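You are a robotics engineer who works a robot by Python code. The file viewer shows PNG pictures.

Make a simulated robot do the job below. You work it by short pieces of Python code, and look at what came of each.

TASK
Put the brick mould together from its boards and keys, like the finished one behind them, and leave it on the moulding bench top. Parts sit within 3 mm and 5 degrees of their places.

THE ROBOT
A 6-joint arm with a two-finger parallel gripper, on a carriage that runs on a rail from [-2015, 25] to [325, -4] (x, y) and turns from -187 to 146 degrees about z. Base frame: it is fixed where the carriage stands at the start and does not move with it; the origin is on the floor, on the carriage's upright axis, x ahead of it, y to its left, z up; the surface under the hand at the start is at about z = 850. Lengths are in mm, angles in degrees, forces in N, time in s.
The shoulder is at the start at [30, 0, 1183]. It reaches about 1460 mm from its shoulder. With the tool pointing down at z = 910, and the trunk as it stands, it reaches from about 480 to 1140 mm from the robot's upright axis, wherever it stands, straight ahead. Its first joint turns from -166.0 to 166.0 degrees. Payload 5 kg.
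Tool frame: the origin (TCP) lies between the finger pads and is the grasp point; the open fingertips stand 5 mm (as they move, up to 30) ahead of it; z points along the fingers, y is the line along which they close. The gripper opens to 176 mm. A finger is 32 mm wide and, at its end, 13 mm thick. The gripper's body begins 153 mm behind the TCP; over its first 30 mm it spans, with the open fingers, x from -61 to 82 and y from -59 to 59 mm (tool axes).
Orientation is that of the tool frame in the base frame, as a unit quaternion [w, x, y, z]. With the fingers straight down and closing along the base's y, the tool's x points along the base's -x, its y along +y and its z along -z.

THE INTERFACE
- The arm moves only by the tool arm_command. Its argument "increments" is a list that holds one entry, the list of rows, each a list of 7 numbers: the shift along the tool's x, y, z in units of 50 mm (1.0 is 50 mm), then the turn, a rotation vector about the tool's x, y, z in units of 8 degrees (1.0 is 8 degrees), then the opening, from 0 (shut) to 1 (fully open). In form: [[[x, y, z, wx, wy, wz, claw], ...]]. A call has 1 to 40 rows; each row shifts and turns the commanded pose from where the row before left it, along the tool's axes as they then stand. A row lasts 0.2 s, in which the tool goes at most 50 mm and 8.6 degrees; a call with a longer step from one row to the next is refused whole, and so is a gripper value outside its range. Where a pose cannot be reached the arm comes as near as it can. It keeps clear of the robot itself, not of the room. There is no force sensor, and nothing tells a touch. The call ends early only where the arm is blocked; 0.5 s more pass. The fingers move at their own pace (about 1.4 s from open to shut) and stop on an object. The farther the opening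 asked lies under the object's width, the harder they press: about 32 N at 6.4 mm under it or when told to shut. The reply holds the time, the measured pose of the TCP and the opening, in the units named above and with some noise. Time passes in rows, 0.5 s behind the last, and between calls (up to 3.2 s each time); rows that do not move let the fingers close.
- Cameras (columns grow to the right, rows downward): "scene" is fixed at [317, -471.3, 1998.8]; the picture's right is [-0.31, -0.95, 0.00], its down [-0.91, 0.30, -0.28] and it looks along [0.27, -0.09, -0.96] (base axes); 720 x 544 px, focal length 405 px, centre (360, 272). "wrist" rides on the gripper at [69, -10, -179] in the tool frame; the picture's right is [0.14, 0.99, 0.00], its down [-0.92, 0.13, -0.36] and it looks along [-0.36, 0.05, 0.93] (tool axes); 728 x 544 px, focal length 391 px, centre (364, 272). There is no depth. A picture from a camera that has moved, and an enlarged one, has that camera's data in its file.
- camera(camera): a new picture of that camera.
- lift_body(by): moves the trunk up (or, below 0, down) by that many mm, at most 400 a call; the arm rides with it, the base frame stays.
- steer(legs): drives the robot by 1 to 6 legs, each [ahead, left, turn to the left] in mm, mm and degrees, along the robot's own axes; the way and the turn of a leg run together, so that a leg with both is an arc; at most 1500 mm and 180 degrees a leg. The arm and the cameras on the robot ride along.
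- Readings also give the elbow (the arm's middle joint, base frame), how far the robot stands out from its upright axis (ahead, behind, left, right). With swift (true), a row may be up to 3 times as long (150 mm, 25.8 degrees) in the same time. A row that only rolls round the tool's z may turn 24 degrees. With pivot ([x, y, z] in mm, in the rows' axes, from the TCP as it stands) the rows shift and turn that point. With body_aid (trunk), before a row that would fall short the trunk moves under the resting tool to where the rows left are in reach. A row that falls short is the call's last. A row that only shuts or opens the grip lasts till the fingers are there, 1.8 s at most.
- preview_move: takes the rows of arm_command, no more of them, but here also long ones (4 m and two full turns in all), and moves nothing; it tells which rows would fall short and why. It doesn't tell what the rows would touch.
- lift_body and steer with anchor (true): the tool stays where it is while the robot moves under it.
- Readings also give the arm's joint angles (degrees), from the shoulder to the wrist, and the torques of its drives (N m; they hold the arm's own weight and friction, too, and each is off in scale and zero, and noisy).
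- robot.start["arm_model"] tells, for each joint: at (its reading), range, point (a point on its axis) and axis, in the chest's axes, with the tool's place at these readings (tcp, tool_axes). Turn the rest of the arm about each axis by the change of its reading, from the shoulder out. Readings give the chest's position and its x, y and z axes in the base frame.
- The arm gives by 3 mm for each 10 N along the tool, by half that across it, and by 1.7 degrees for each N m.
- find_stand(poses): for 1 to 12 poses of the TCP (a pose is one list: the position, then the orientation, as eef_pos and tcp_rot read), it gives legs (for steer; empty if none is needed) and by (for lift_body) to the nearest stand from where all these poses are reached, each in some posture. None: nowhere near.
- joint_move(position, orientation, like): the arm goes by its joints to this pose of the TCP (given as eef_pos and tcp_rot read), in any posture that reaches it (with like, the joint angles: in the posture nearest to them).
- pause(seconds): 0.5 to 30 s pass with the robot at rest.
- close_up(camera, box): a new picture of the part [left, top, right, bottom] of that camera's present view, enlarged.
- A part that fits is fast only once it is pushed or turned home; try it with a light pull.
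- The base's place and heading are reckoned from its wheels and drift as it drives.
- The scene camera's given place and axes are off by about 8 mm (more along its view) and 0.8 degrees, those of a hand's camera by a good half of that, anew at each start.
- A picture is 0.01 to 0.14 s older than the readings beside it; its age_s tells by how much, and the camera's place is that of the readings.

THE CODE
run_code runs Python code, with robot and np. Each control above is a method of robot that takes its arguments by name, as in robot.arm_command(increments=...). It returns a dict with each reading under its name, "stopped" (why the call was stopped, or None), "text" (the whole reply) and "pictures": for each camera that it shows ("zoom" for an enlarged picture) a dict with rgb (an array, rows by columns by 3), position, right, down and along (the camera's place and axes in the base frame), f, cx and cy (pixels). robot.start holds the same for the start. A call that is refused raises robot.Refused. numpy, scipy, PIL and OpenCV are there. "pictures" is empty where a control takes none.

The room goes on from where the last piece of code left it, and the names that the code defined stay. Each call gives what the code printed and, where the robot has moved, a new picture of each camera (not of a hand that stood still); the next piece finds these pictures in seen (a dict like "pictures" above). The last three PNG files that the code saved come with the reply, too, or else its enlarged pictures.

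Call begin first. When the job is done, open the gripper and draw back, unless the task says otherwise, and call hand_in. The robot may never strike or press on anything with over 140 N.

Request:
begin()

```text
The code runs in /workdir/runs/start0.
time: 0.0
eef_pos: [687.2, -428.6, 1102.3]
tcp_rot: [0.0, 0.001, 1.0, 0.0]
gripper_width: 175.7
joint angles: [33.1, 33.2, 0.0, 96.6, 0.0, 50.2, -33.1]
joint torques: [-1.36, -61.93, -0.69, -18.1, -0.07, -0.49, 0.02]
elbow: [358.2, -215.5, 1701.4]
trunk travel left (down, up): [-150.0, 200.0]
robot x, y, heading: [2.3, 1.3, 0.1]
stands out: [758.0, 2246.0, 350.0, 548.0]
chest position: [-0.5, -0.2, 1182.1]
chest axes: [[1.0, 0.0, 0.0], [0.0, 1.0, 0.0], [0.0, 0.0, 1.0]]
at 0 s; pictures: scene, wrist
```

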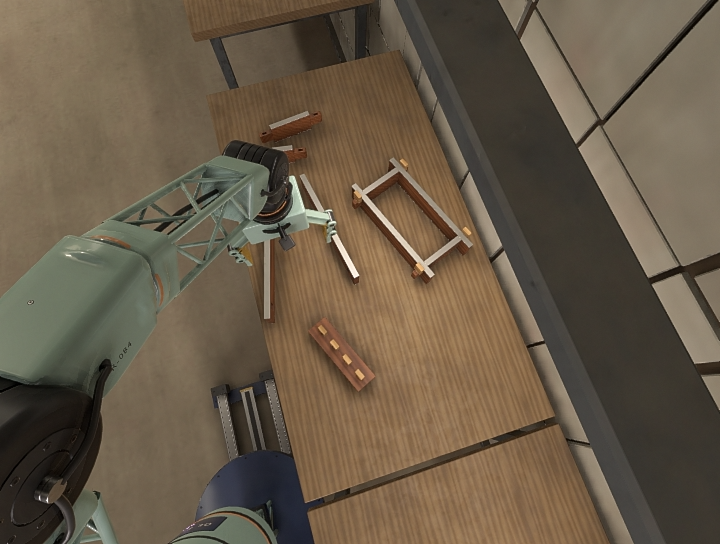

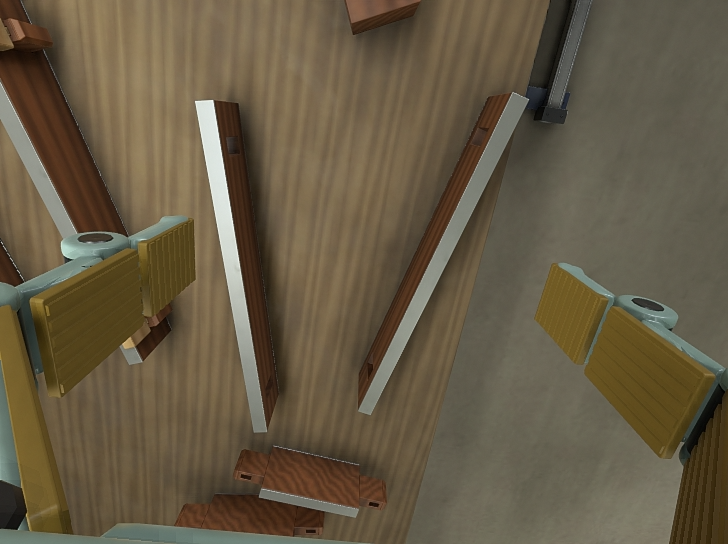

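```python
import json
print({k:(v if k!='pictures' else None) for k,v in robot.start.items()})
for k,p in robot.start['pictures'].items():
    print(k,{a:b for a,b in p.items() if a!='rgb'})
from PIL import Image
r=robot.close_up(camera='scene',box=[335,145,495,295])
Image.fromarray(r['pictures']['zoom']['rgb']).save('a.png')
print({a:b for a,b in r['pictures']['zoom'].items() if a!='rgb'})
r=robot.close_up(camera='scene',box=[290,305,400,400])
Image.fromarray(r['pictures']['zoom']['rgb']).save('b.png')
r=robot.close_up(camera='scene',box=[240,90,350,180])
Image.fromarray(r['pictures']['zoom']['rgb']).save('c.png')
```

```text
{'stopped': None, 'text': 'time: 0.0\neef_pos: [687.2, -428.6, 1102.3]\ntcp_rot: [0.0, 0.001, 1.0, 0.0]\ngripper_width: 175.7\njoint angles: [33.1, 33.2, 0.0, 96.6, 0.0, 50.2, -33.1]\njoint torques: [-1.36, -61.93, -0.69, -18.1, -0.07, -0.49, 0.02]\nelbow: [358.2, -215.5, 1701.4]\ntrunk travel left (down, up): [-150.0, 200.0]\nrobot x, y, heading: [2.3, 1.3, 0.1]\nstands out: [758.0, 2246.0, 350.0, 548.0]\nchest position: [-0.5, -0.2, 1182.1]\nchest axes: [[1.0, 0.0, 0.0], [0.0, 1.0, 0.0], [0.0, 0.0, 1.0]]', 'time': 0.0, 'eef_pos': [687.2, -428.6, 1102.3], 'tcp_rot': [0.0, 0.001, 1.0, 0.0], 'gripper_width': 175.7, 'joint angles': [33.1, 33.2, 0.0, 96.6, 0.0, 50.2, -33.1], 'joint torques': [-1.36, -61.93, -0.69, -18.1, -0.07, -0.49, 0.02], 'elbow': [358.2, -215.5, 1701.4], 'trunk travel left (down, up)': [-150.0, 200.0], 'robot x, y, heading': [2.3, 1.3, 0.1], 'stands out': [758.0, 2246.0, 350.0, 548.0], 'chest position': [-0.5, -0.2, 1182.1], 'chest axes': [[1.0, 0.0, 0.0], [0.0, 1.0, 0.0], [0.0, 0.0, 1.0]], 'pictures': None, 'arm_model': {'at': [33.1, 33.17, 0.0, 96.59, 0.0, 50.23, -33.1], 'range': [[-164.0, 164.0], [-84.0, 118.0], [0.0, 0.0], [2.0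, 147.0], [-164.0, 164.0], [-115.0, 115.0], [-172.0, 172.0]], 'point': [[30.0, 0.0, -178.0], [30.0, 0.0, 0.0], [119.3, -58.2, 163.1], [359.3, -214.7, 519.1], [480.3, -293.6, 457.4], [686.3, -427.9, 252.8], [686.3, -427.9, 182.8]], 'axis': [[0.0, 0.0, -1.0], [0.5461, 0.8377, 0.0], [0.0, 0.0, 0.0], [0.5461, 0.8377, 0.0], [0.644, -0.4198, -0.6396], [0.5461, 0.8377, -0.0001], [0.0, -0.0001, -1.0]], 'slides': [False, False, False, False, False, False, False], 'tcp': [686.3, -427.9, -80.2], 'tool_axes': [[-1.0, 0.0, 0.0], [0.0, 1.0, -0.0001], [0.0, -0.0001, -1.0]]}}
scene {'position': array([ 317. , -471.3, 1998.8]), 'right': array([-0.3086, -0.9512,  0.    ]), 'down': array([-0.912 ,  0.2959, -0.284 ]), 'along': array([ 0.2702, -0.0876, -0.9588]), 'f': 404.6, 'cx': 360.0, 'cy': 272.0, 'age_s': 0.079}
wrist {'position': array([ 617.9, -437.9, 1283.2]), 'right': array([-0.1363,  0.9907, -0.    ]), 'down': array([0.9235, 0.1271, 0.362 ]), 'along': array([ 0.3587,  0.0493, -0.9322]), 'f': 390.9, 'cx': 364.0, 'cy': 272.0, 'age_s': 0.042}
{'position': array([ 317. , -471.3, 1998.8]), 'right': array([-0.3086, -0.9512,  0.    ]), 'down': array([-0.912 ,  0.2959, -0.284 ]), 'along': array([ 0.2702, -0.0876, -0.9588]), 'f': 1467.2, 'cx': 160.5, 'cy': 460.6, 'age_s': 0.079}
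at 0 s; pictures: a.png, b.png, c.png
```

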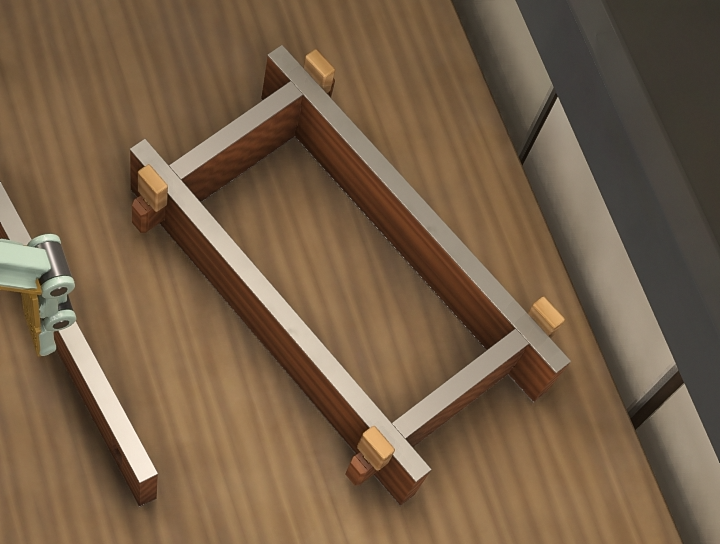

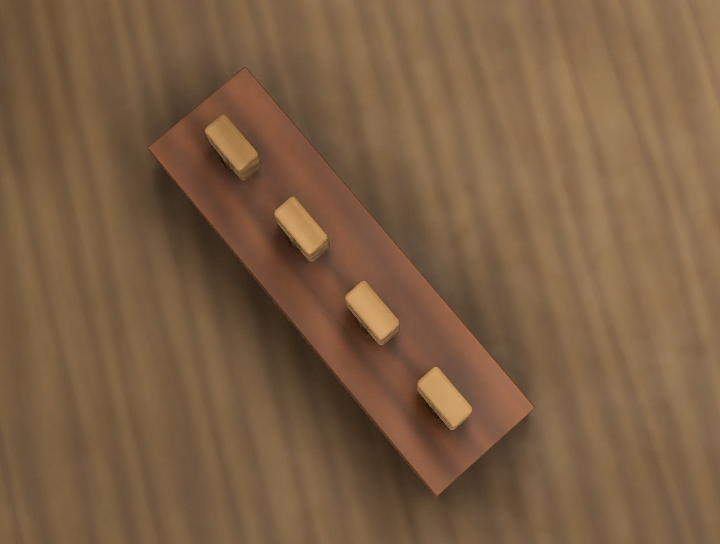

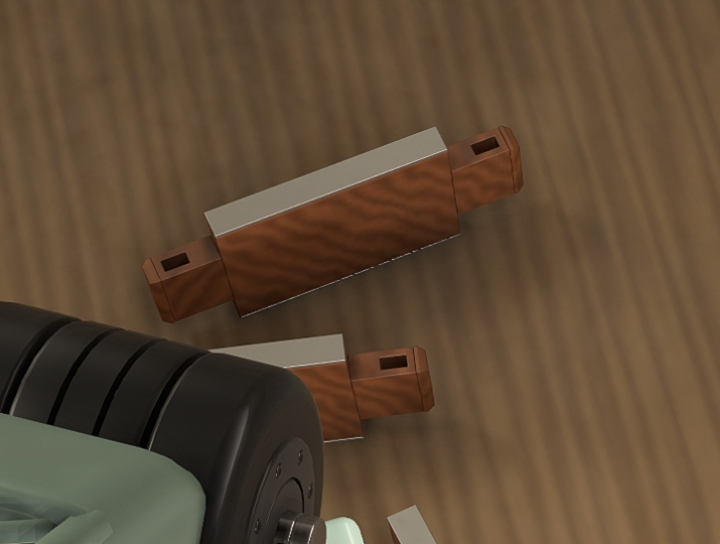

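```python
def save(p,n): Image.fromarray(p['rgb']).save(n)
def zoom(cam,box,n):
    r=robot.close_up(camera=cam,box=box); p=r['pictures']['zoom']; save(p,n); return p
z1=zoom('wrist',[170,70,330,190],'a.png')
z2=zoom('wrist',[160,400,400,544],'b.png')
z3=zoom('wrist',[410,70,570,190],'c.png')
```

```text
at 0 s; pictures: a.png, b.png, c.png
```

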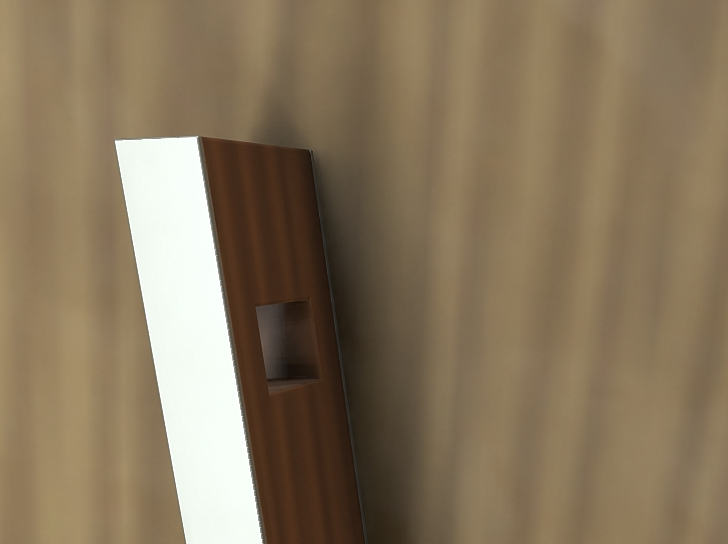

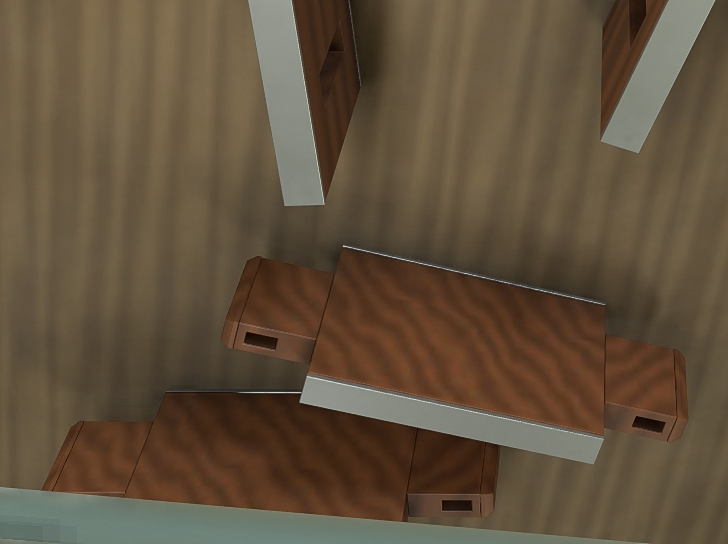

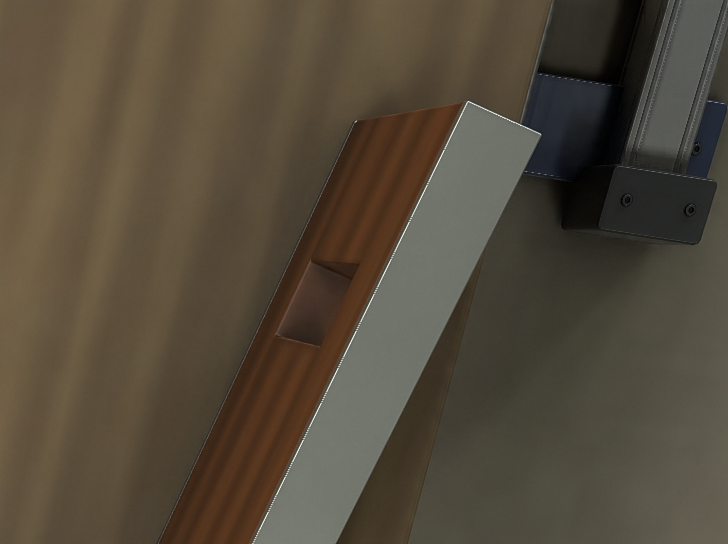

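```python
from scipy.spatial.transform import Rotation as Rot
import cv2, time, pickle
np.set_printoptions(precision=2,suppress=True,linewidth=150)
def q2R(q): return Rot.from_quat([q[1],q[2],q[3],q[0]]).as_matrix()
def R2q(R):
    x,y,z,w=Rot.from_matrix(R).as_quat(); return [w,x,y,z]
def ray(p,u,v):
    d=np.array(p['along'])+np.array(p['right'])*(u-p['cx'])/p['f']+np.array(p['down'])*(v-p['cy'])/p['f']
    return np.array(p['position'],float),d/np.linalg.norm(d)
def onz(p,u,v,z):
    o,d=ray(p,u,v); return o+d*(z-o[2])/d[2]
def proj(p,X):
    X=np.atleast_2d(X)-np.array(p['position']); w=X@np.array(p['along'])
    return np.stack([p['cx']+p['f']*(X@np.array(p['right']))/w,p['cy']+p['f']*(X@np.array(p['down']))/w],1)
def tri(rays):
    A=np.zeros((3,3));b=np.zeros(3)
    for o,d in rays:
        M=np.eye(3)-np.outer(d,d);A+=M;b+=M@o
    X=np.linalg.solve(A,b)
    return X,[np.linalg.norm(np.cross(X-o,d)) for o,d in rays]
S0=robot.start['pictures']['scene'];W0=robot.start['pictures']['wrist']
print('A near end',tri([ray(S0,356,279),ray(W0,205,100)]))
print('B near end',tri([ray(S0,267,319),ray(W0,521,96)]))
print('A far end',tri([ray(S0,303,175),ray(W0,260,432)]))
for n,(u,v) in dict(t1=(207,95),t2=(401,51),t3=(555,418),t4=(306,501)).items(): print(n,onz(S0,u,v,850))
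for n,(u,v) in dict(m1=(355,185),m2=(393,160),m3=(471,243),m4=(431,276),k1=(322,329),k4=(358,375),e1a=(268,124),e1b=(307,112),e2b=(291,147)).items(): print(n,onz(S0,u,v,920))
for n,(u,v) in dict(a1=(205,100),a2=(260,432),b1=(521,96),b2=(365,413),e1=(260,493),e2=(357,512)).items(): print(n,onz(W0,u,v,920))
```

```text
A near end (array([ 611.37, -560.11,  933.69]), [np.float64(12.298055139211282), np.float64(12.298055139211344)])
B near end (array([ 579.22, -289.64,  880.97]), [np.float64(5.382323747364065), np.float64(5.382323747364053)])
A far end (array([ 934.15, -501.93,  963.96]), [np.float64(2.420052738641119), np.float64(2.4200527386410355)])
t1 [1398.78 -274.94  850.  ]
t2 [1370.61 -965.34  850.  ]
t3 [  92.25 -946.79  850.  ]
t4 [ 106.85 -259.07  850.  ]
m1 [ 881.94 -638.9   920.  ]
m2 [ 926.75 -774.15  920.  ]
m3 [ 605.43 -896.37  920.  ]
m4 [ 549.26 -753.56  920.  ]
k1 [ 501.37 -424.4   920.  ]
k4 [ 358.39 -479.22  920.  ]
e1a [1167.48 -445.49  920.  ]
e1b [1172.5  -573.27  920.  ]
e2b [1065.78 -492.11  920.  ]
a1 [ 620.49 -574.2   920.  ]
a2 [ 975.97 -513.06  920.  ]
b1 [ 580.81 -308.57  920.  ]
b2 [ 931.19 -393.64  920.  ]
e1 [1075.72 -509.    920.  ]
e2 [1092.73 -381.83  920.  ]
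at 0 s; pictures: none, as the robot has not moved
```

```python
import datetime; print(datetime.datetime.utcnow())
L=[]
for i in range(8):
    r=robot.pause(seconds=0.5); L.append(r['eef_pos']+r['tcp_rot']+[r['gripper_width']]); 
    print(r['eef_pos'],r['tcp_rot'],r['gripper_width'],r['joint angles'],r['chest position'],r['robot x, y, heading'])
for i in range(4):
    r=robot.camera(camera='wrist'); p=r['pictures']['wrist']; print(list(r.keys()) if i==0 else '',r.get('eef_pos'),p['position'],repr(p['right'].tolist()),p['along'].tolist())
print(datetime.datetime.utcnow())
```

```text
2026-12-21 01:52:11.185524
[687.2, -428.6, 1102.3] [0.0, 0.001, 1.0, 0.0] 175.7 [33.1, 33.2, 0.0, 96.6, 0.0, 50.2, -33.1] [-0.5, -0.2, 1182.1] [2.3, 1.3, 0.1]
[687.2, -428.6, 1102.3] [0.0, 0.001, 1.0, 0.0] 175.7 [33.1, 33.2, 0.0, 96.6, 0.0, 50.2, -33.1] [-0.5, -0.2, 1182.1] [2.3, 1.3, 0.1]
[687.2, -428.6, 1102.2] [0.0, 0.001, 1.0, 0.0] 175.7 [33.1, 33.2, 0.0, 96.6, 0.0, 50.2, -33.1] [-0.5, -0.2, 1182.1] [2.3, 1.3, 0.1]
[687.2, -428.6, 1102.3] [0.0, 0.001, 1.0, 0.0] 175.7 [33.1, 33.2, 0.0, 96.6, 0.0, 50.2, -33.1] [-0.5, -0.2, 1182.1] [2.3, 1.3, 0.1]
[687.2, -428.6, 1102.3] [0.0, 0.001, 1.0, 0.0] 175.7 [33.1, 33.2, 0.0, 96.6, 0.0, 50.2, -33.1] [-0.5, -0.2, 1182.1] [2.3, 1.3, 0.1]
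[687.2, -428.6, 1102.3] [0.0, 0.001, 1.0, 0.0] 175.7 [33.1, 33.2, 0.0, 96.6, 0.0, 50.2, -33.1] [-0.5, -0.2, 1182.1] [2.3, 1.3, 0.1]
[687.2, -428.6, 1102.3] [0.0, 0.001, 1.0, 0.0] 175.7 [33.1, 33.2, 0.0, 96.6, 0.0, 50.2, -33.1] [-0.5, -0.2, 1182.1] [2.3, 1.3, 0.1]
[687.2, -428.6, 1102.2] [0.0, 0.001, 1.0, 0.0] 175.7 [33.1, 33.2, 0.0, 96.6, 0.0, 50.2, -33.1] [-0.5, -0.2, 1182.1] [2.3, 1.3, 0.1]
['stopped', 'text', 'taken', 'pictures'] None [ 617.9 -437.9 1283.2] [-0.1364, 0.9907, -0.0] [0.3586, 0.0493, -0.9322]
 None [ 617.9 -437.9 1283.2] [-0.1364, 0.9907, -0.0] [0.3586, 0.0493, -0.9322]
 None [ 617.9 -437.9 1283.2] [-0.1364, 0.9907, -0.0] [0.3586, 0.0493, -0.9322]
 None [ 617.9 -437.9 1283.2] [-0.1364, 0.9907, -0.0] [0.3586, 0.0493, -0.9322]
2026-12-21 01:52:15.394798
at 4 s; pictures: scene, wrist
```

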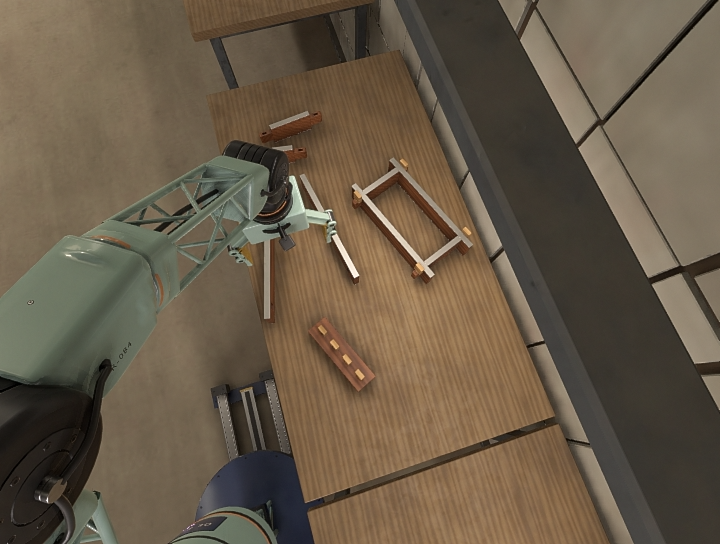

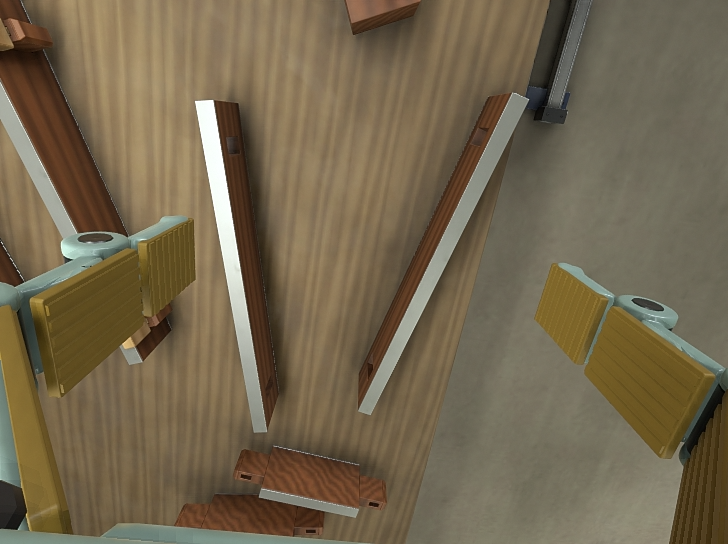

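```python
r=robot.steer(legs=[[200,0,0]])
print(r['text'])
def Rdown(yaw):
    # yaw 0: tool x along -X, y along +Y ; yaw about base z
    return Rot.from_euler('z',yaw,degrees=True).as_matrix()@np.diag([-1.,1,-1])
class St: pass
st=St()
def upd(r):
    st.r=r; st.p=np.array(r['eef_pos']); st.R=q2R(r['tcp_rot']); st.w=r['gripper_width']
upd(r)
```

```text
time: 5.9
eef_pos: [886.9, -430.6, 1102.4]
tcp_rot: [0.0, 0.0, 1.0, 0.0]
gripper_width: 175.7
joint angles: [33.1, 33.2, 0.0, 96.6, 0.0, 50.3, -33.1]
joint torques: [-0.64, -62.16, -0.92, -19.14, -0.13, -0.55, 0.21]
elbow: [557.7, -215.8, 1702.8]
trunk travel left (down, up): [-150.0, 200.0]
robot x, y, heading: [199.5, -3.2, -0.0]
stands out: [758.0, 2447.0, 350.0, 548.0]
chest position: [201.0, -1.7, 1183.1]
chest axes: [[1.0, 0.001, -0.0001], [-0.001, 1.0, 0.0], [0.0001, 0.0, 1.0]]
at 6 s; pictures: scene, wrist
```

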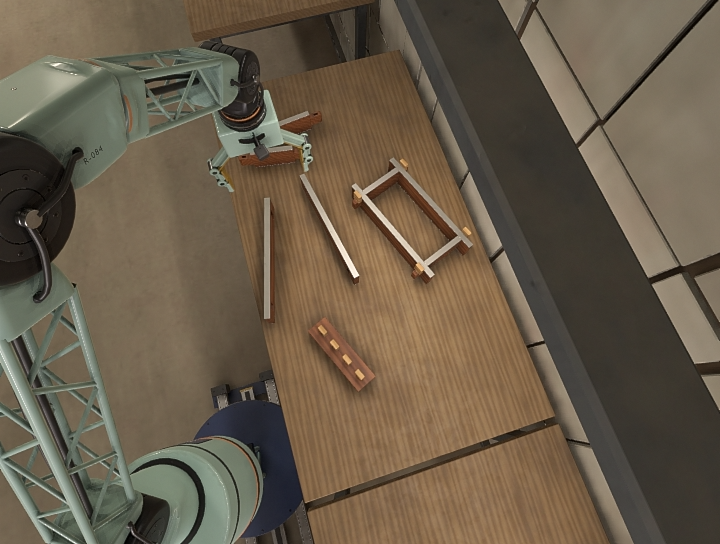

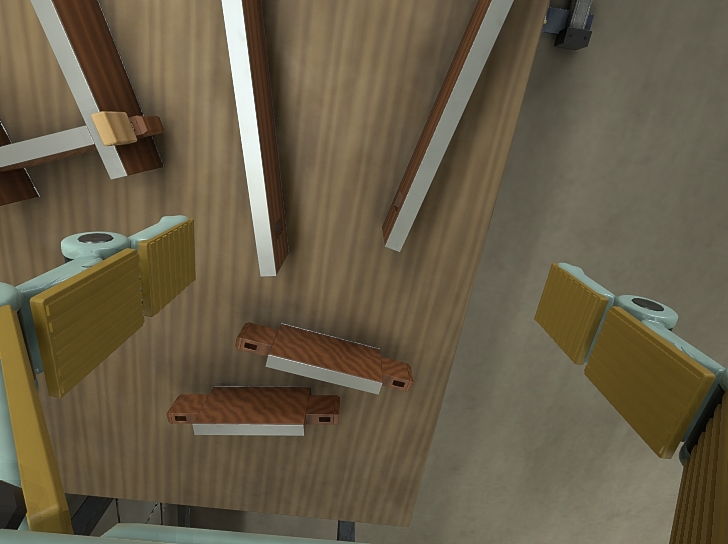

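```python
st.cp=st.p.copy(); st.cR=Rdown(-0.05); st.g=1.0
def mkrows(p0,R0,p1,R1,g,v=40,w=7):
    dR=Rot.from_matrix(R0.T@R1).as_rotvec(); ang=np.degrees(np.linalg.norm(dR))
    n=int(max(1,np.ceil(np.linalg.norm(p1-p0)/v-1e-9),np.ceil(ang/w-1e-9)))
    rows=[];R=R0
    for i in range(n):
        d=R.T@((p1-p0)/n)
        rows.append([*(d/50),*(np.degrees(dR)/n/8),g]); R=R@Rot.from_rotvec(dR/n).as_matrix()
    return [[float(x) for x in r] for r in rows]
def send(rows,**k):
    for i in range(0,len(rows),40):
        r=robot.arm_command(increments=[rows[i:i+40]],**k); upd(r)
        if r['stopped']: print('STOPPED',r['stopped'],r['text']); return r
    return r
def yawof(R): return np.degrees(np.arctan2(-R[0,1],R[1,1]))
def rep(tag=''):
    e=np.degrees(Rot.from_matrix(st.R@st.cR.T).as_rotvec())
    print(tag,'cmd',st.cp,'yaw %.2f'%yawof(st.cR),'meas-cmd',st.p-st.cp,'rot',e,'w',st.w,'tq',st.r['joint torques'])
def move(p=None,R=None,g=None,v=40,w=7,hold=0,quiet=False):
    p=st.cp if p is None else np.array(p,float)
    R=st.cR if R is None else (Rdown(R) if np.isscalar(R) else R)
    g=st.g if g is None else g
    rows=mkrows(st.cp,st.cR,p,R,g,v,w)+[[0,0,0,0,0,0,float(g)]]*hold
    r=send(rows); st.cp=p.copy(); st.cR=R.copy(); st.g=g
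    if not quiet: rep()
    if r['stopped']: raise RuntimeError('stopped')
    return r
def prev(p,R):
    R=Rdown(R) if np.isscalar(R) else R
    return robot.preview_move(increments=[mkrows(st.cp,st.cR,np.array(p,float),R,st.g,v=150,w=25)])['text']
PICS={}
def snap(name,cam='wrist',box=None):
    r=robot.camera(camera=cam) if box is None else robot.close_up(camera=cam,box=box)
    p=dict(r['pictures'][cam if box is None else 'zoom']); p['tp']=st.p.copy(); p['tR']=st.R.copy(); p['cp']=st.cp.copy(); p['cR']=st.cR.copy(); p['cam']=cam; p['j']=st.r['joint angles']
    PICS[name]=p; return p
def show(*names):
    for i,n in enumerate(names): save(PICS[n],f'{n}.png')
p=snap('c0')
r=move([886,-560,1102],0,hold=2); print(list(r['pictures'].keys())); p=snap('c1'); print(st.R.T@(p['position']-st.p))
move([760,-600,1102],0,hold=2); p=snap('c2'); print(st.R.T@(p['position']-st.p))
move([760,-600,1102],-60,hold=2); p=snap('c3'); print(st.R.T@(p['position']-st.p), st.r['joint angles'])
show('c1','c2','c3')
```

```text
cmd [ 886. -560. 1102.] yaw -0.00 meas-cmd [1.9 2.1 0.6] rot [0.11 0.   0.  ] w 175.7 tq [-0.8, -68.09, 0.03, -19.76, -0.09, -0.41, 0.04]
[]
[  69.    -11.24 -180.62]
 cmd [ 760. -600. 1102.] yaw -0.00 meas-cmd [ 1.  -0.7  2.2] rot [ 0.11 -0.23  0.11] w 175.7 tq [-1.29, -63.86, -0.2, -19.29, 0.04, -0.54, 0.02]
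[  67.4    -9.41 -179.29]
 cmd [ 760. -600. 1102.] yaw -60.00 meas-cmd [1.3 1.5 0.6] rot [-0.2   0.11 -0.1 ] w 175.7 tq [-0.11, -62.47, -1.04, -19.97, 0.07, -0.36, 0.17]
[  67.83   -9.28 -179.81] [48.4, 34.2, 0.0, 94.5, -0.1, 51.1, 11.8]
at 11 s; pictures: scene, wrist, c1.png, c2.png, c3.png
```

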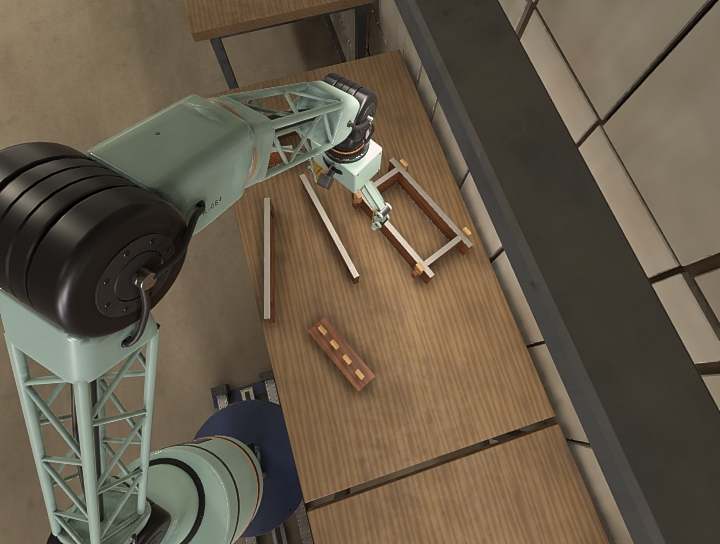

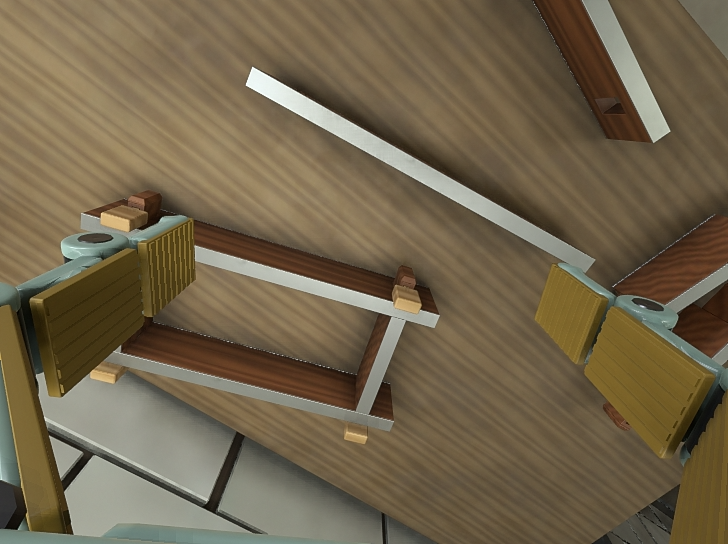

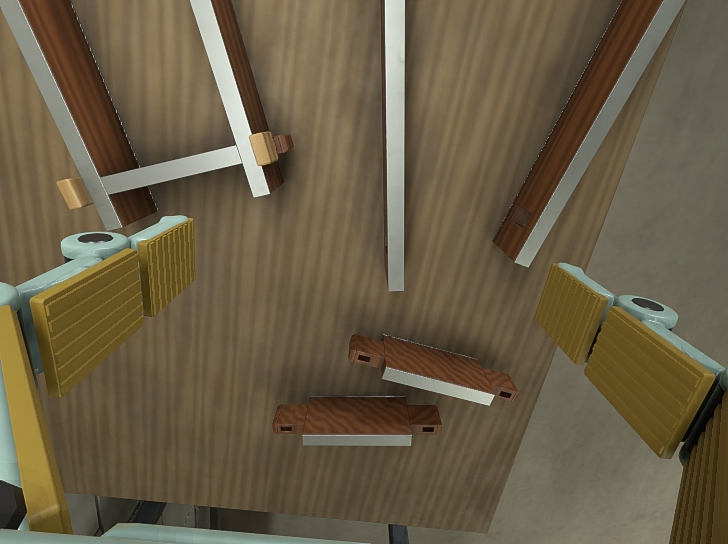

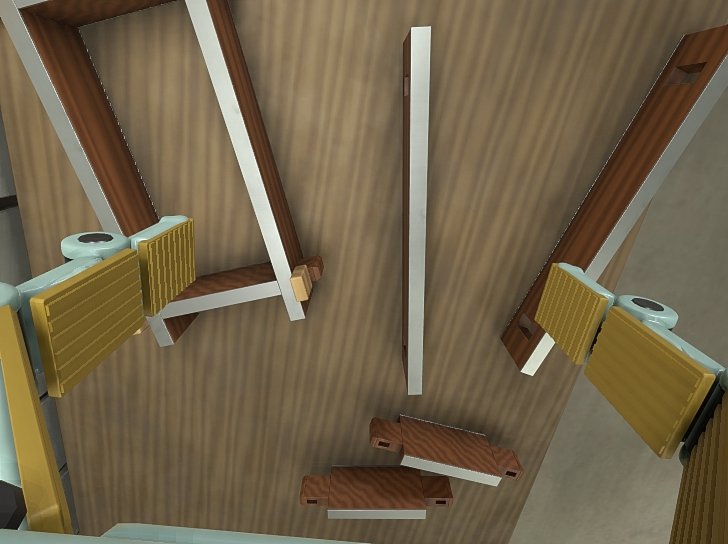

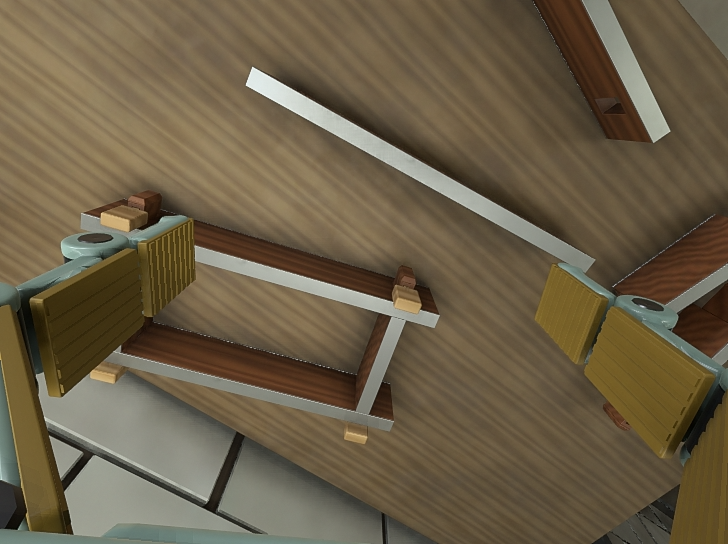

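```python
def camrel(p):
    Rc=np.stack([p['right'],p['down'],p['along']],1)
    return p['cR'].T@(p['position']-p['cp']), np.degrees(Rot.from_matrix(p['cR'].T@Rc).as_rotvec())
def Rt(yaw,ty=0,tx=0): return Rdown(yaw)@Rot.from_euler('yx',[ty,tx],degrees=True).as_matrix()
for n,(P,R) in dict(c4=([780,-560,1080],Rt(-120)),c5=([800,-540,1080],Rt(-170)),c6=([820,-560,1060],Rt(-90,20)),c7=([900,-560,1060],Rt(0,20)),c8=([860,-560,1080],Rt(60)),c9=([860,-540,1080],Rt(100,10))).items():
    move(P,R,hold=2); snap(n); print(st.r['joint angles'])
for n in PICS: print(n,*camrel(PICS[n]))
show('c4','c6','c9')
```

```text
cmd [ 780. -560. 1080.] yaw -120.00 meas-cmd [2.  0.4 0.6] rot [-0.27  0.24  0.  ] w 175.7 tq [-1.44, -61.4, -0.73, -19.33, -0.04, -0.54, 0.19]
[45.2, 34.3, 0.0, 97.6, -0.5, 48.2, 75.2]
 cmd [ 800. -540. 1080.] yaw -170.00 meas-cmd [0.6 0.  0.5] rot [-0.01  0.11 -0.24] w 175.7 tq [0.52, -62.67, -0.87, -18.86, 0.0, -0.55, 0.07]
[43.3, 34.4, 0.0, 97.5, -0.2, 48.2, 127.1]
 cmd [ 820. -560. 1060.] yaw -90.00 meas-cmd [ 2.1 -0.1 -0.3] rot [ 0.12 -0.11  0.15] w 175.7 tq [-1.01, -71.66, -0.25, -19.51, 0.62, 0.4, 0.02]
[48.8, 44.5, 0.0, 81.7, 14.1, 69.6, 34.4]
 cmd [ 900. -560. 1060.] yaw -0.00 meas-cmd [ 0.2 -0.2  0.6] rot [ 0.23 -0.19 -0.04] w 175.7 tq [-0.3, -77.88, -0.13, -20.66, -0.61, 0.39, 0.16]
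[35.6, 50.2, 0.0, 68.9, -11.5, 77.5, -31.3]
 cmd [ 860. -560. 1080.] yaw 60.00 meas-cmd [-0.2  1.3  1.2] rot [-0.11  0.2   0.26] w 175.7 tq [0.32, -68.36, -0.99, -19.82, -0.26, -0.53, 0.05]
[41.5, 38.5, 0.0, 88.9, -0.2, 52.6, -101.6]
 cmd [ 860. -540. 1080.] yaw 100.00 meas-cmd [-0.6  1.5  1.4] rot [-0.03  0.15  0.08] w 175.7 tq [-0.46, -63.48, -1.2, -19.63, -0.5, -0.96, -0.12]
[37.8, 34.5, 0.0, 97.8, -10.4, 40.7, -130.3]
c0 [  68.69   -8.66 -180.3 ] [-17.4  -15.19  80.86]
c1 [  67.1   -9.5 -181.2] [-17.6  -15.1   81.02]
c2 [  67.1  -10.6 -181.2] [-17.79 -15.46  80.94]
c3 [  68.86   -6.66 -180.3 ] [-17.55 -15.34  81.12]
c4 [  71.86   -5.93 -182.  ] [-17.62 -15.6   80.9 ]
c5 [  70.5    -7.67 -180.6 ] [-17.56 -15.27  81.17]
c6 [  69.03   -7.3  -179.73] [-17.6  -14.97  80.97]
c7 [  69.51  -10.7  -181.04] [-17.78 -15.35  81.  ]
c8 [  67.1   -11.38 -181.2 ] [-17.42 -14.96  80.73]
c9 [  68.15  -11.67 -180.51] [-17.55 -15.12  80.94]
at 26 s; pictures: scene, wrist, c4.png, c6.png, c9.png
```

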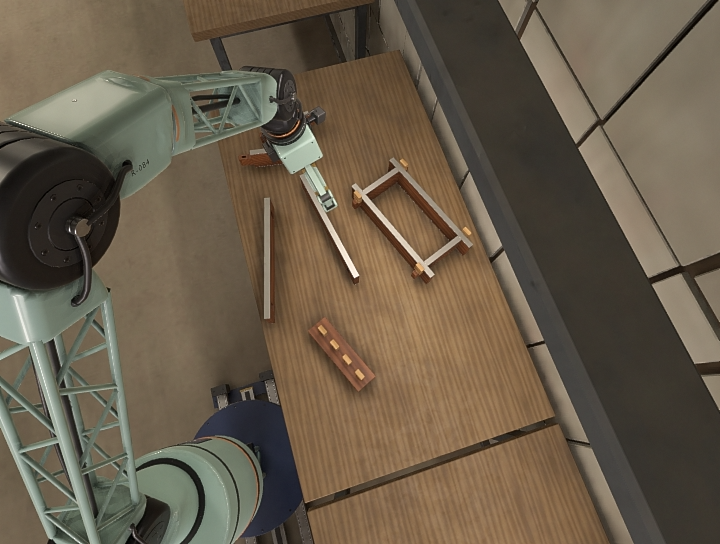

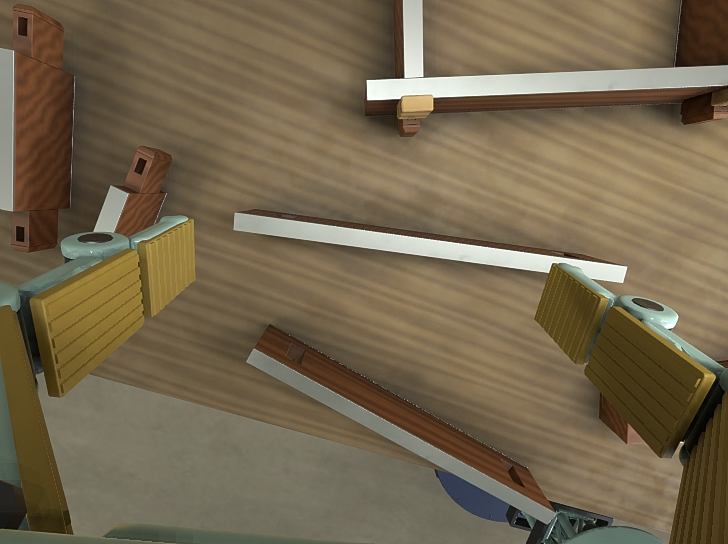

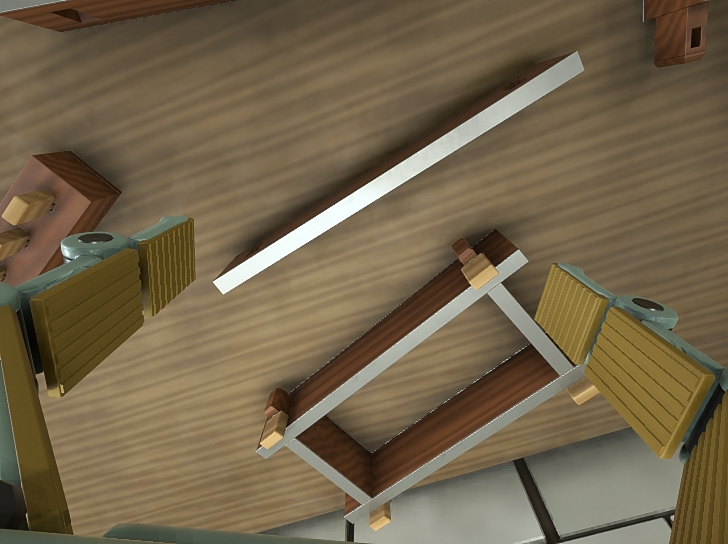

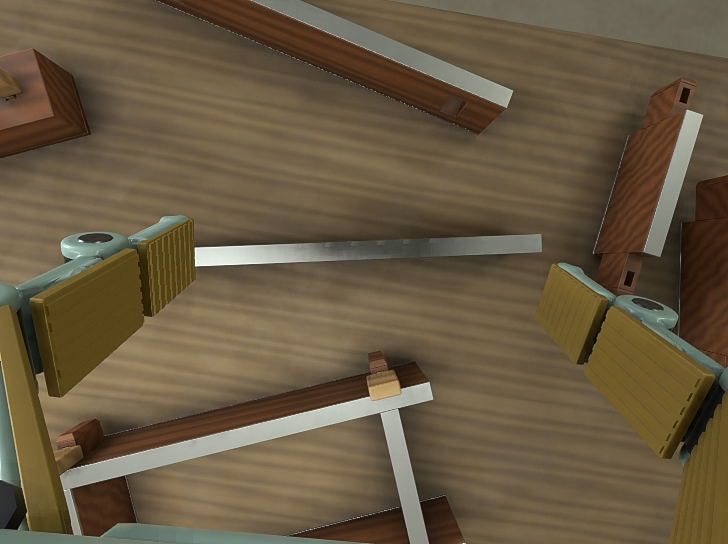

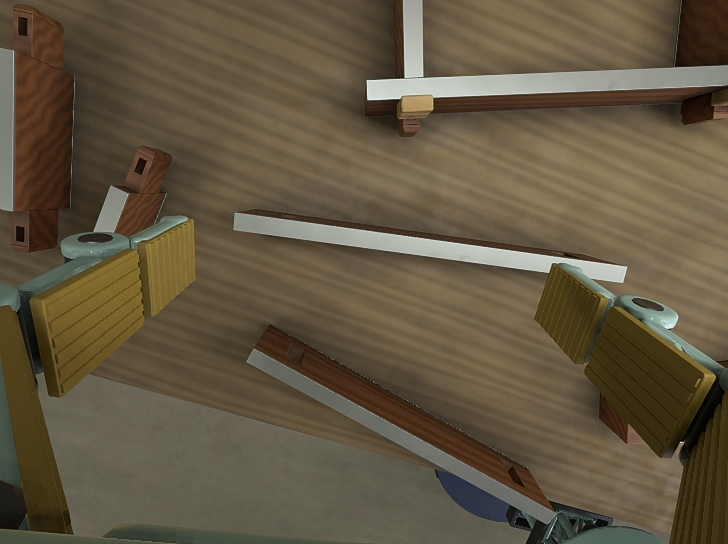

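```python
def T(**k):
    X,e=tri([ray(PICS[n],*uv) for n,uv in k.items()]); return X,np.round(e,1)
print('A far -y',*T(c0=(260,277),c1=(388,291),c2=(408,394),c4=(235,213),c6=(584,70),c9=(542,252)))
print('A far +y',*T(c0=(276,276),c1=(404,291),c2=(422,395),c4=(234,230),c6=(577,52),c9=(541,235)))
print('A near -y',*T(c2=(412,27),c3=(246,84),c4=(627,266),c6=(223,294)))
print('A near +y',*T(c2=(431,27),c3=(253,67),c4=(624,282),c6=(213,281)))
print('B far -y',*T(c0=(386,247),c1=(515,263),c3=(655,142),c4=(254,348),c9=(507,107)))
print('B far +y',*T(c0=(399,252),c1=(528,267),c3=(670,131),c4=(246,361),c9=(513,91)))
z=930
print('B near',onz(W0,512,93,z),onz(W0,529,99,z))
for n,uvs in dict(e2=[(268,355),(266,365),(380,394),(382,383)],e1=[(193,424),(193,435),(304,435),(304,425)]).items():
    print(n,[onz(PICS['c0'],*uv,z) for uv in uvs])
print('M1 far',*T(c0=(112,179),c1=(254,197),c2=(290,321),c3=(435,328),c6=(527,259),c9=(433,399)))
print('M1 far',*T(c0=(128,176),c1=(269,194),c2=(304,318),c3=(439,314),c6=(520,249),c9=(430,382)))
print('M1 near',*T(c3=(81,226),c6=(263,459)));print('M1 near',*T(c3=(81,213),c6=(255,450)))
print('M2 far',*T(c2=(161,347),c3=(392,431)));print('M2 far',*T(c2=(174,344),c3=(394,420)))
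show('c5','c7','c8')
```

```text
A far -y [ 830.58 -532.38 1181.96] [77.  38.8 64.5 57.8 21.2 41.6]
A far +y [ 829.95 -530.53 1183.34] [79.2 37.1 62.3 55.9 20.1 47.2]
A near -y [ 757.79 -552.64 1259.94] [88.9 43.1 78.1 55. ]
A near +y [ 756.78 -553.58 1251.41] [87.9 44.5 78.7 53.1]
B far -y [ 820.99 -515.23 1221.2 ] [82.9 30.1 56.5 29.4 84. ]
B far +y [ 820.68 -514.23 1228.06] [82.5 30.7 59.1 27.1 85.3]
B near [ 580.65 -320.1   930.  ] [ 583.13 -304.94  930.  ]
e2 [array([1060.98, -507.48,  930.  ]), array([1073.78, -508.93,  930.  ]), array([1093.89, -382.72,  930.  ]), array([1079.15, -382.83,  930.  ])]
e1 [array([1165.28, -587.35,  930.  ]), array([1181.53, -587.61,  930.  ]), array([1163.38, -460.63,  930.  ]), array([1148.8 , -461.88,  930.  ])]
M1 far [ 829.02 -572.13 1143.67] [48.1 36.4 77.5 39.8 38.9 53.3]
M1 far [ 830.58 -569.72 1131.48] [45.2 36.2 73.8 38.6 40.8 50.9]
M1 near [ 852.49 -364.17 1583.  ] [18.3 18.3]
M1 near [ 863.12 -363.8  1598.37] [17.9 17.9]
M2 far [ 964.56 -803.96  905.65] [1.5 1.5]
M2 far [ 952.66 -785.62  912.31] [0.5 0.5]
at 26 s; pictures: c5.png, c7.png, c8.png
```

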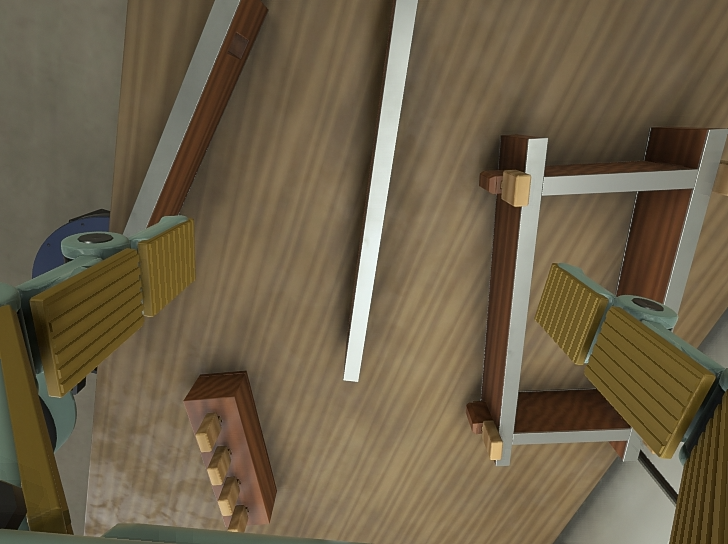

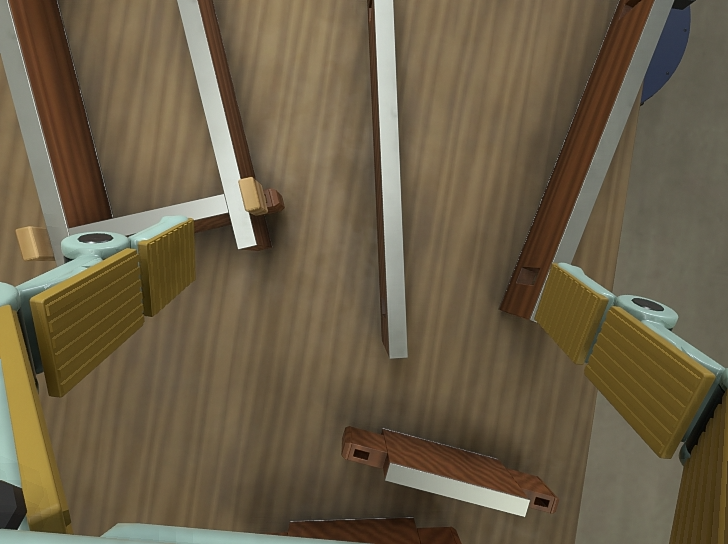

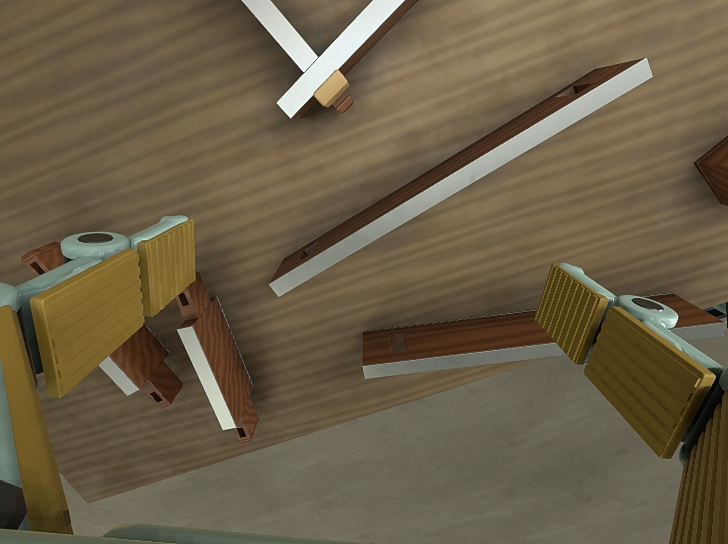

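```python
print('A far -y',*T(c0=(260,277),c1=(388,291),c2=(408,394),c9=(235,213),c4=(584,70),c6=(542,252)))
print('A far +y',*T(c0=(276,276),c1=(404,291),c2=(422,395),c9=(234,230),c4=(577,52),c6=(541,235)))
print('A near -y',*T(c2=(412,27),c3=(246,84),c9=(627,266),c4=(223,294)))
print('A near +y',*T(c2=(431,27),c3=(253,67),c9=(624,282),c4=(213,281)))
print('B far -y',*T(c0=(386,247),c1=(515,263),c3=(655,142),c9=(254,348),c6=(507,107)))
print('B far +y',*T(c0=(399,252),c1=(528,267),c3=(670,131),c9=(246,361),c6=(513,91)))
print('M1 far',*T(c0=(112,179),c1=(254,197),c2=(290,321),c3=(435,328),c4=(527,259),c6=(433,399)))
print('M1 far',*T(c0=(128,176),c1=(269,194),c2=(304,318),c3=(439,314),c4=(520,249),c6=(430,382)))
print('M1 near',*T(c3=(81,226),c4=(263,459)));print('M1 near',*T(c3=(81,213),c4=(255,450)))
```

```text
A far -y [ 973.97 -523.76  927.55] [3.3 1.5 3.4 4.7 4.1 4.6]
A far +y [ 970.64 -509.01  929.32] [4.3 1.8 3.1 4.9 4.3 4.7]
A near -y [ 626.68 -585.02  930.95] [3.9 3.4 3.1 4.2]
A near +y [ 624.91 -570.52  932.52] [3.8 3.1 3.7 4.2]
B far -y [ 927.42 -406.47  926.55] [3.5 1.3 2.7 6.1 4.9]
B far +y [ 930.37 -392.82  926.88] [2.9 1.8 2.2 5.  5. ]
M1 far [ 900.62 -659.67  924.74] [2.6 2.6 1.9 2.1 2.8 3.3]
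M1 far [ 896.21 -646.48  922.73] [2.7 2.4 2.1 2.2 5.1 3.4]
M1 near [ 573.06 -776.34  935.64] [2.8 2.8]
M1 near [ 562.98 -771.33  924.45] [2.2 2.2]
at 26 s; pictures: none, as the robot has not moved
```

```python
from scipy.optimize import least_squares
from scipy.ndimage import map_coordinates, gaussian_filter
from PIL import ImageDraw
MP0=np.array([69,-10,-179.5]); MR0=Rot.from_rotvec(np.radians([-17.6,-15.24,80.96])).as_matrix()
def rv(v): return Rot.from_rotvec(np.radians(v)).as_matrix()
def camof(p,tp,tR,m):
    Rc=tR@MR0@rv(m[3:6]); pos=tp+tR@(MP0+m[:3])
    return dict(position=pos,right=Rc[:,0],down=Rc[:,1],along=Rc[:,2],f=p['f']*(1+(m[6] if len(m)>6 else 0)),cx=p['cx'],cy=p['cy'])
def rect(x,y,yaw,L,W,z):
    a=np.array([np.cos(np.radians(yaw)),np.sin(np.radians(yaw)),0]); b=np.array([-a[1],a[0],0]); c=np.array([x,y,z])
    return np.array([c-a*L/2-b*W/2,c+a*L/2-b*W/2,c+a*L/2+b*W/2,c-a*L/2+b*W/2])
# finger mask for open gripper (full picture coords)
mk=Image.new('L',(728,544),0); d=ImageDraw.Draw(mk)
d.polygon([(0,278),(55,255),(58,232),(120,226),(160,212),(200,210),(200,285),(148,325),(60,404),(80,520),(110,518),(728,540),(728,544),(0,544)],fill=255)
d.polygon([(728,365),(680,325),(680,298),(620,288),(565,257),(548,260),(528,322),(580,370),(580,378),(672,468),(665,544),(728,544)],fill=255)
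FMASK=np.array(mk)>0
def whiteness(p):
    if 'wh' not in p:
        im=p['rgb'].astype(float); p['wh']=im[...,2]   # blue channel: steel is bright, wood dark
    return p['wh']
def findedges(p,cam,P0,P1,inside,n=None,rng=4,mask=None,chan=None,pol=1,minstep=18,trim=0.12):
    # measure edge along the 3D segment P0-P1; 'inside' a 3D point on the bright side
    q0,q1,qi=proj(cam,[P0,P1,inside]); 
    if min((np.array([P0,P1])-cam['position'])@cam['along'])<30: return []
    Lp=np.linalg.norm(q1-q0); 
    if Lp<4: return []
    t=(q1-q0)/Lp; nn=np.array([-t[1],t[0]]); 
    if (qi-q0)@nn<0: nn=-nn
    n=n or int(np.clip(Lp/10,3,30)); im=whiteness(p) if chan is None else chan; H,W=im.shape; out=[]
    s=np.arange(-rng-2,rng+2.01,0.25)
    tr=trim if Lp>40 else 0.3
    for a in np.linspace(tr if Lp<200 else 0.03,1-(tr if Lp<200 else 0.03),n):
        c=proj(cam,P0+(P1-P0)*a)[0]
        if not(rng+4<c[0]<W-rng-4 and rng+4<c[1]<H-rng-4): continue
        if mask is not None and mask[int(c[1]),int(c[0])]: continue
        prof=np.mean([map_coordinates(im,[c[1]-0.5+s*nn[1]+k*t[1],c[0]-0.5+s*nn[0]+k*t[0]],order=1) for k in(-1.5,-0.5,0.5,1.5)],0)*pol
        g=np.gradient(gaussian_filter(prof,2)); g[:8]=0; g[-8:]=0
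        i=np.argmax(g)
        if i<=8 or i>=len(s)-9: continue
        if prof[i+7]-prof[i-7]<minstep: continue
        w=np.clip(g[i-4:i+5]-0.5*g[i],0,None); ss=(s[i-4:i+5]*w).sum()/w.sum()
        out.append(c+ss*nn)
    return out
def lineres(cam,P0,P1,pts):
    q0,q1=proj(cam,[P0,P1]); t=(q1-q0)/np.linalg.norm(q1-q0)
    return (pts-q0)@np.array([-t[1],t[0]])
# stage 1: point BA for the mount
OBS=[dict(c0=(260,277),c1=(388,291),c2=(408,394),c9=(235,213),c4=(584,70),c6=(542,252),c7=(390,359),c8=(269,284)),
dict(c0=(276,276),c1=(404,291),c2=(422,395),c9=(234,230),c4=(577,52),c6=(541,235),c7=(407,357),c8=(279,296)),
dict(c2=(412,27),c3=(246,84),c9=(627,266),c4=(223,294),c5=(358,381),c8=(646,58)),dict(c2=(431,27),c3=(253,67),c9=(624,282),c4=(213,281),c5=(344,380),c8=(652,76)),
dict(c0=(386,247),c1=(515,263),c3=(655,142),c9=(254,348),c6=(507,107),c8=(363,366)),dict(c0=(399,252),c1=(528,267),c3=(670,131),c9=(246,361),c6=(513,91),c8=(364,378)),
dict(c0=(112,179),c1=(254,197),c2=(290,321),c3=(435,328),c4=(527,259),c6=(433,399),c9=(367,80),c8=(277,103)),dict(c0=(128,176),c1=(269,194),c2=(304,318),c3=(439,314),c4=(520,249),c6=(430,382),c9=(367,100),c8=(291,118))]
OFF=np.array([1.0,0.6,0.8])
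def f1(x):
    m=x[:6];X=x[6:].reshape(-1,3);o=[]
    for Xi,ob in zip(X,OBS):
        for n,uv in ob.items():
            p=PICS[n]; o+=list(proj(camof(p,p['cp']+OFF,p['cR'],m),Xi)[0]-uv)
    return np.array(o+list(m[:3]/10)+list(m[3:]/1))
x0=np.r_[np.zeros(6),np.array([T(**ob)[0] for ob in OBS]).ravel()]
s=least_squares(f1,x0,loss='soft_l1'); print(s.x[:6],s.x[6:].reshape(-1,3),np.std(s.fun)); M=s.x[:6].copy()
```

```text
[ 2.33 -2.49  1.36 -0.28 -0.45  1.01] [[ 976.12 -527.22  918.83]
 [ 973.06 -512.38  920.07]
 [ 619.97 -582.69  918.76]
 [ 618.5  -567.89  920.56]
 [ 930.93 -407.2   918.09]
 [ 934.49 -393.27  918.48]
 [ 896.51 -664.62  918.67]
 [ 892.08 -650.55  917.55]] 0.7608235792552959
at 26 s; pictures: none, as the robot has not moved
```

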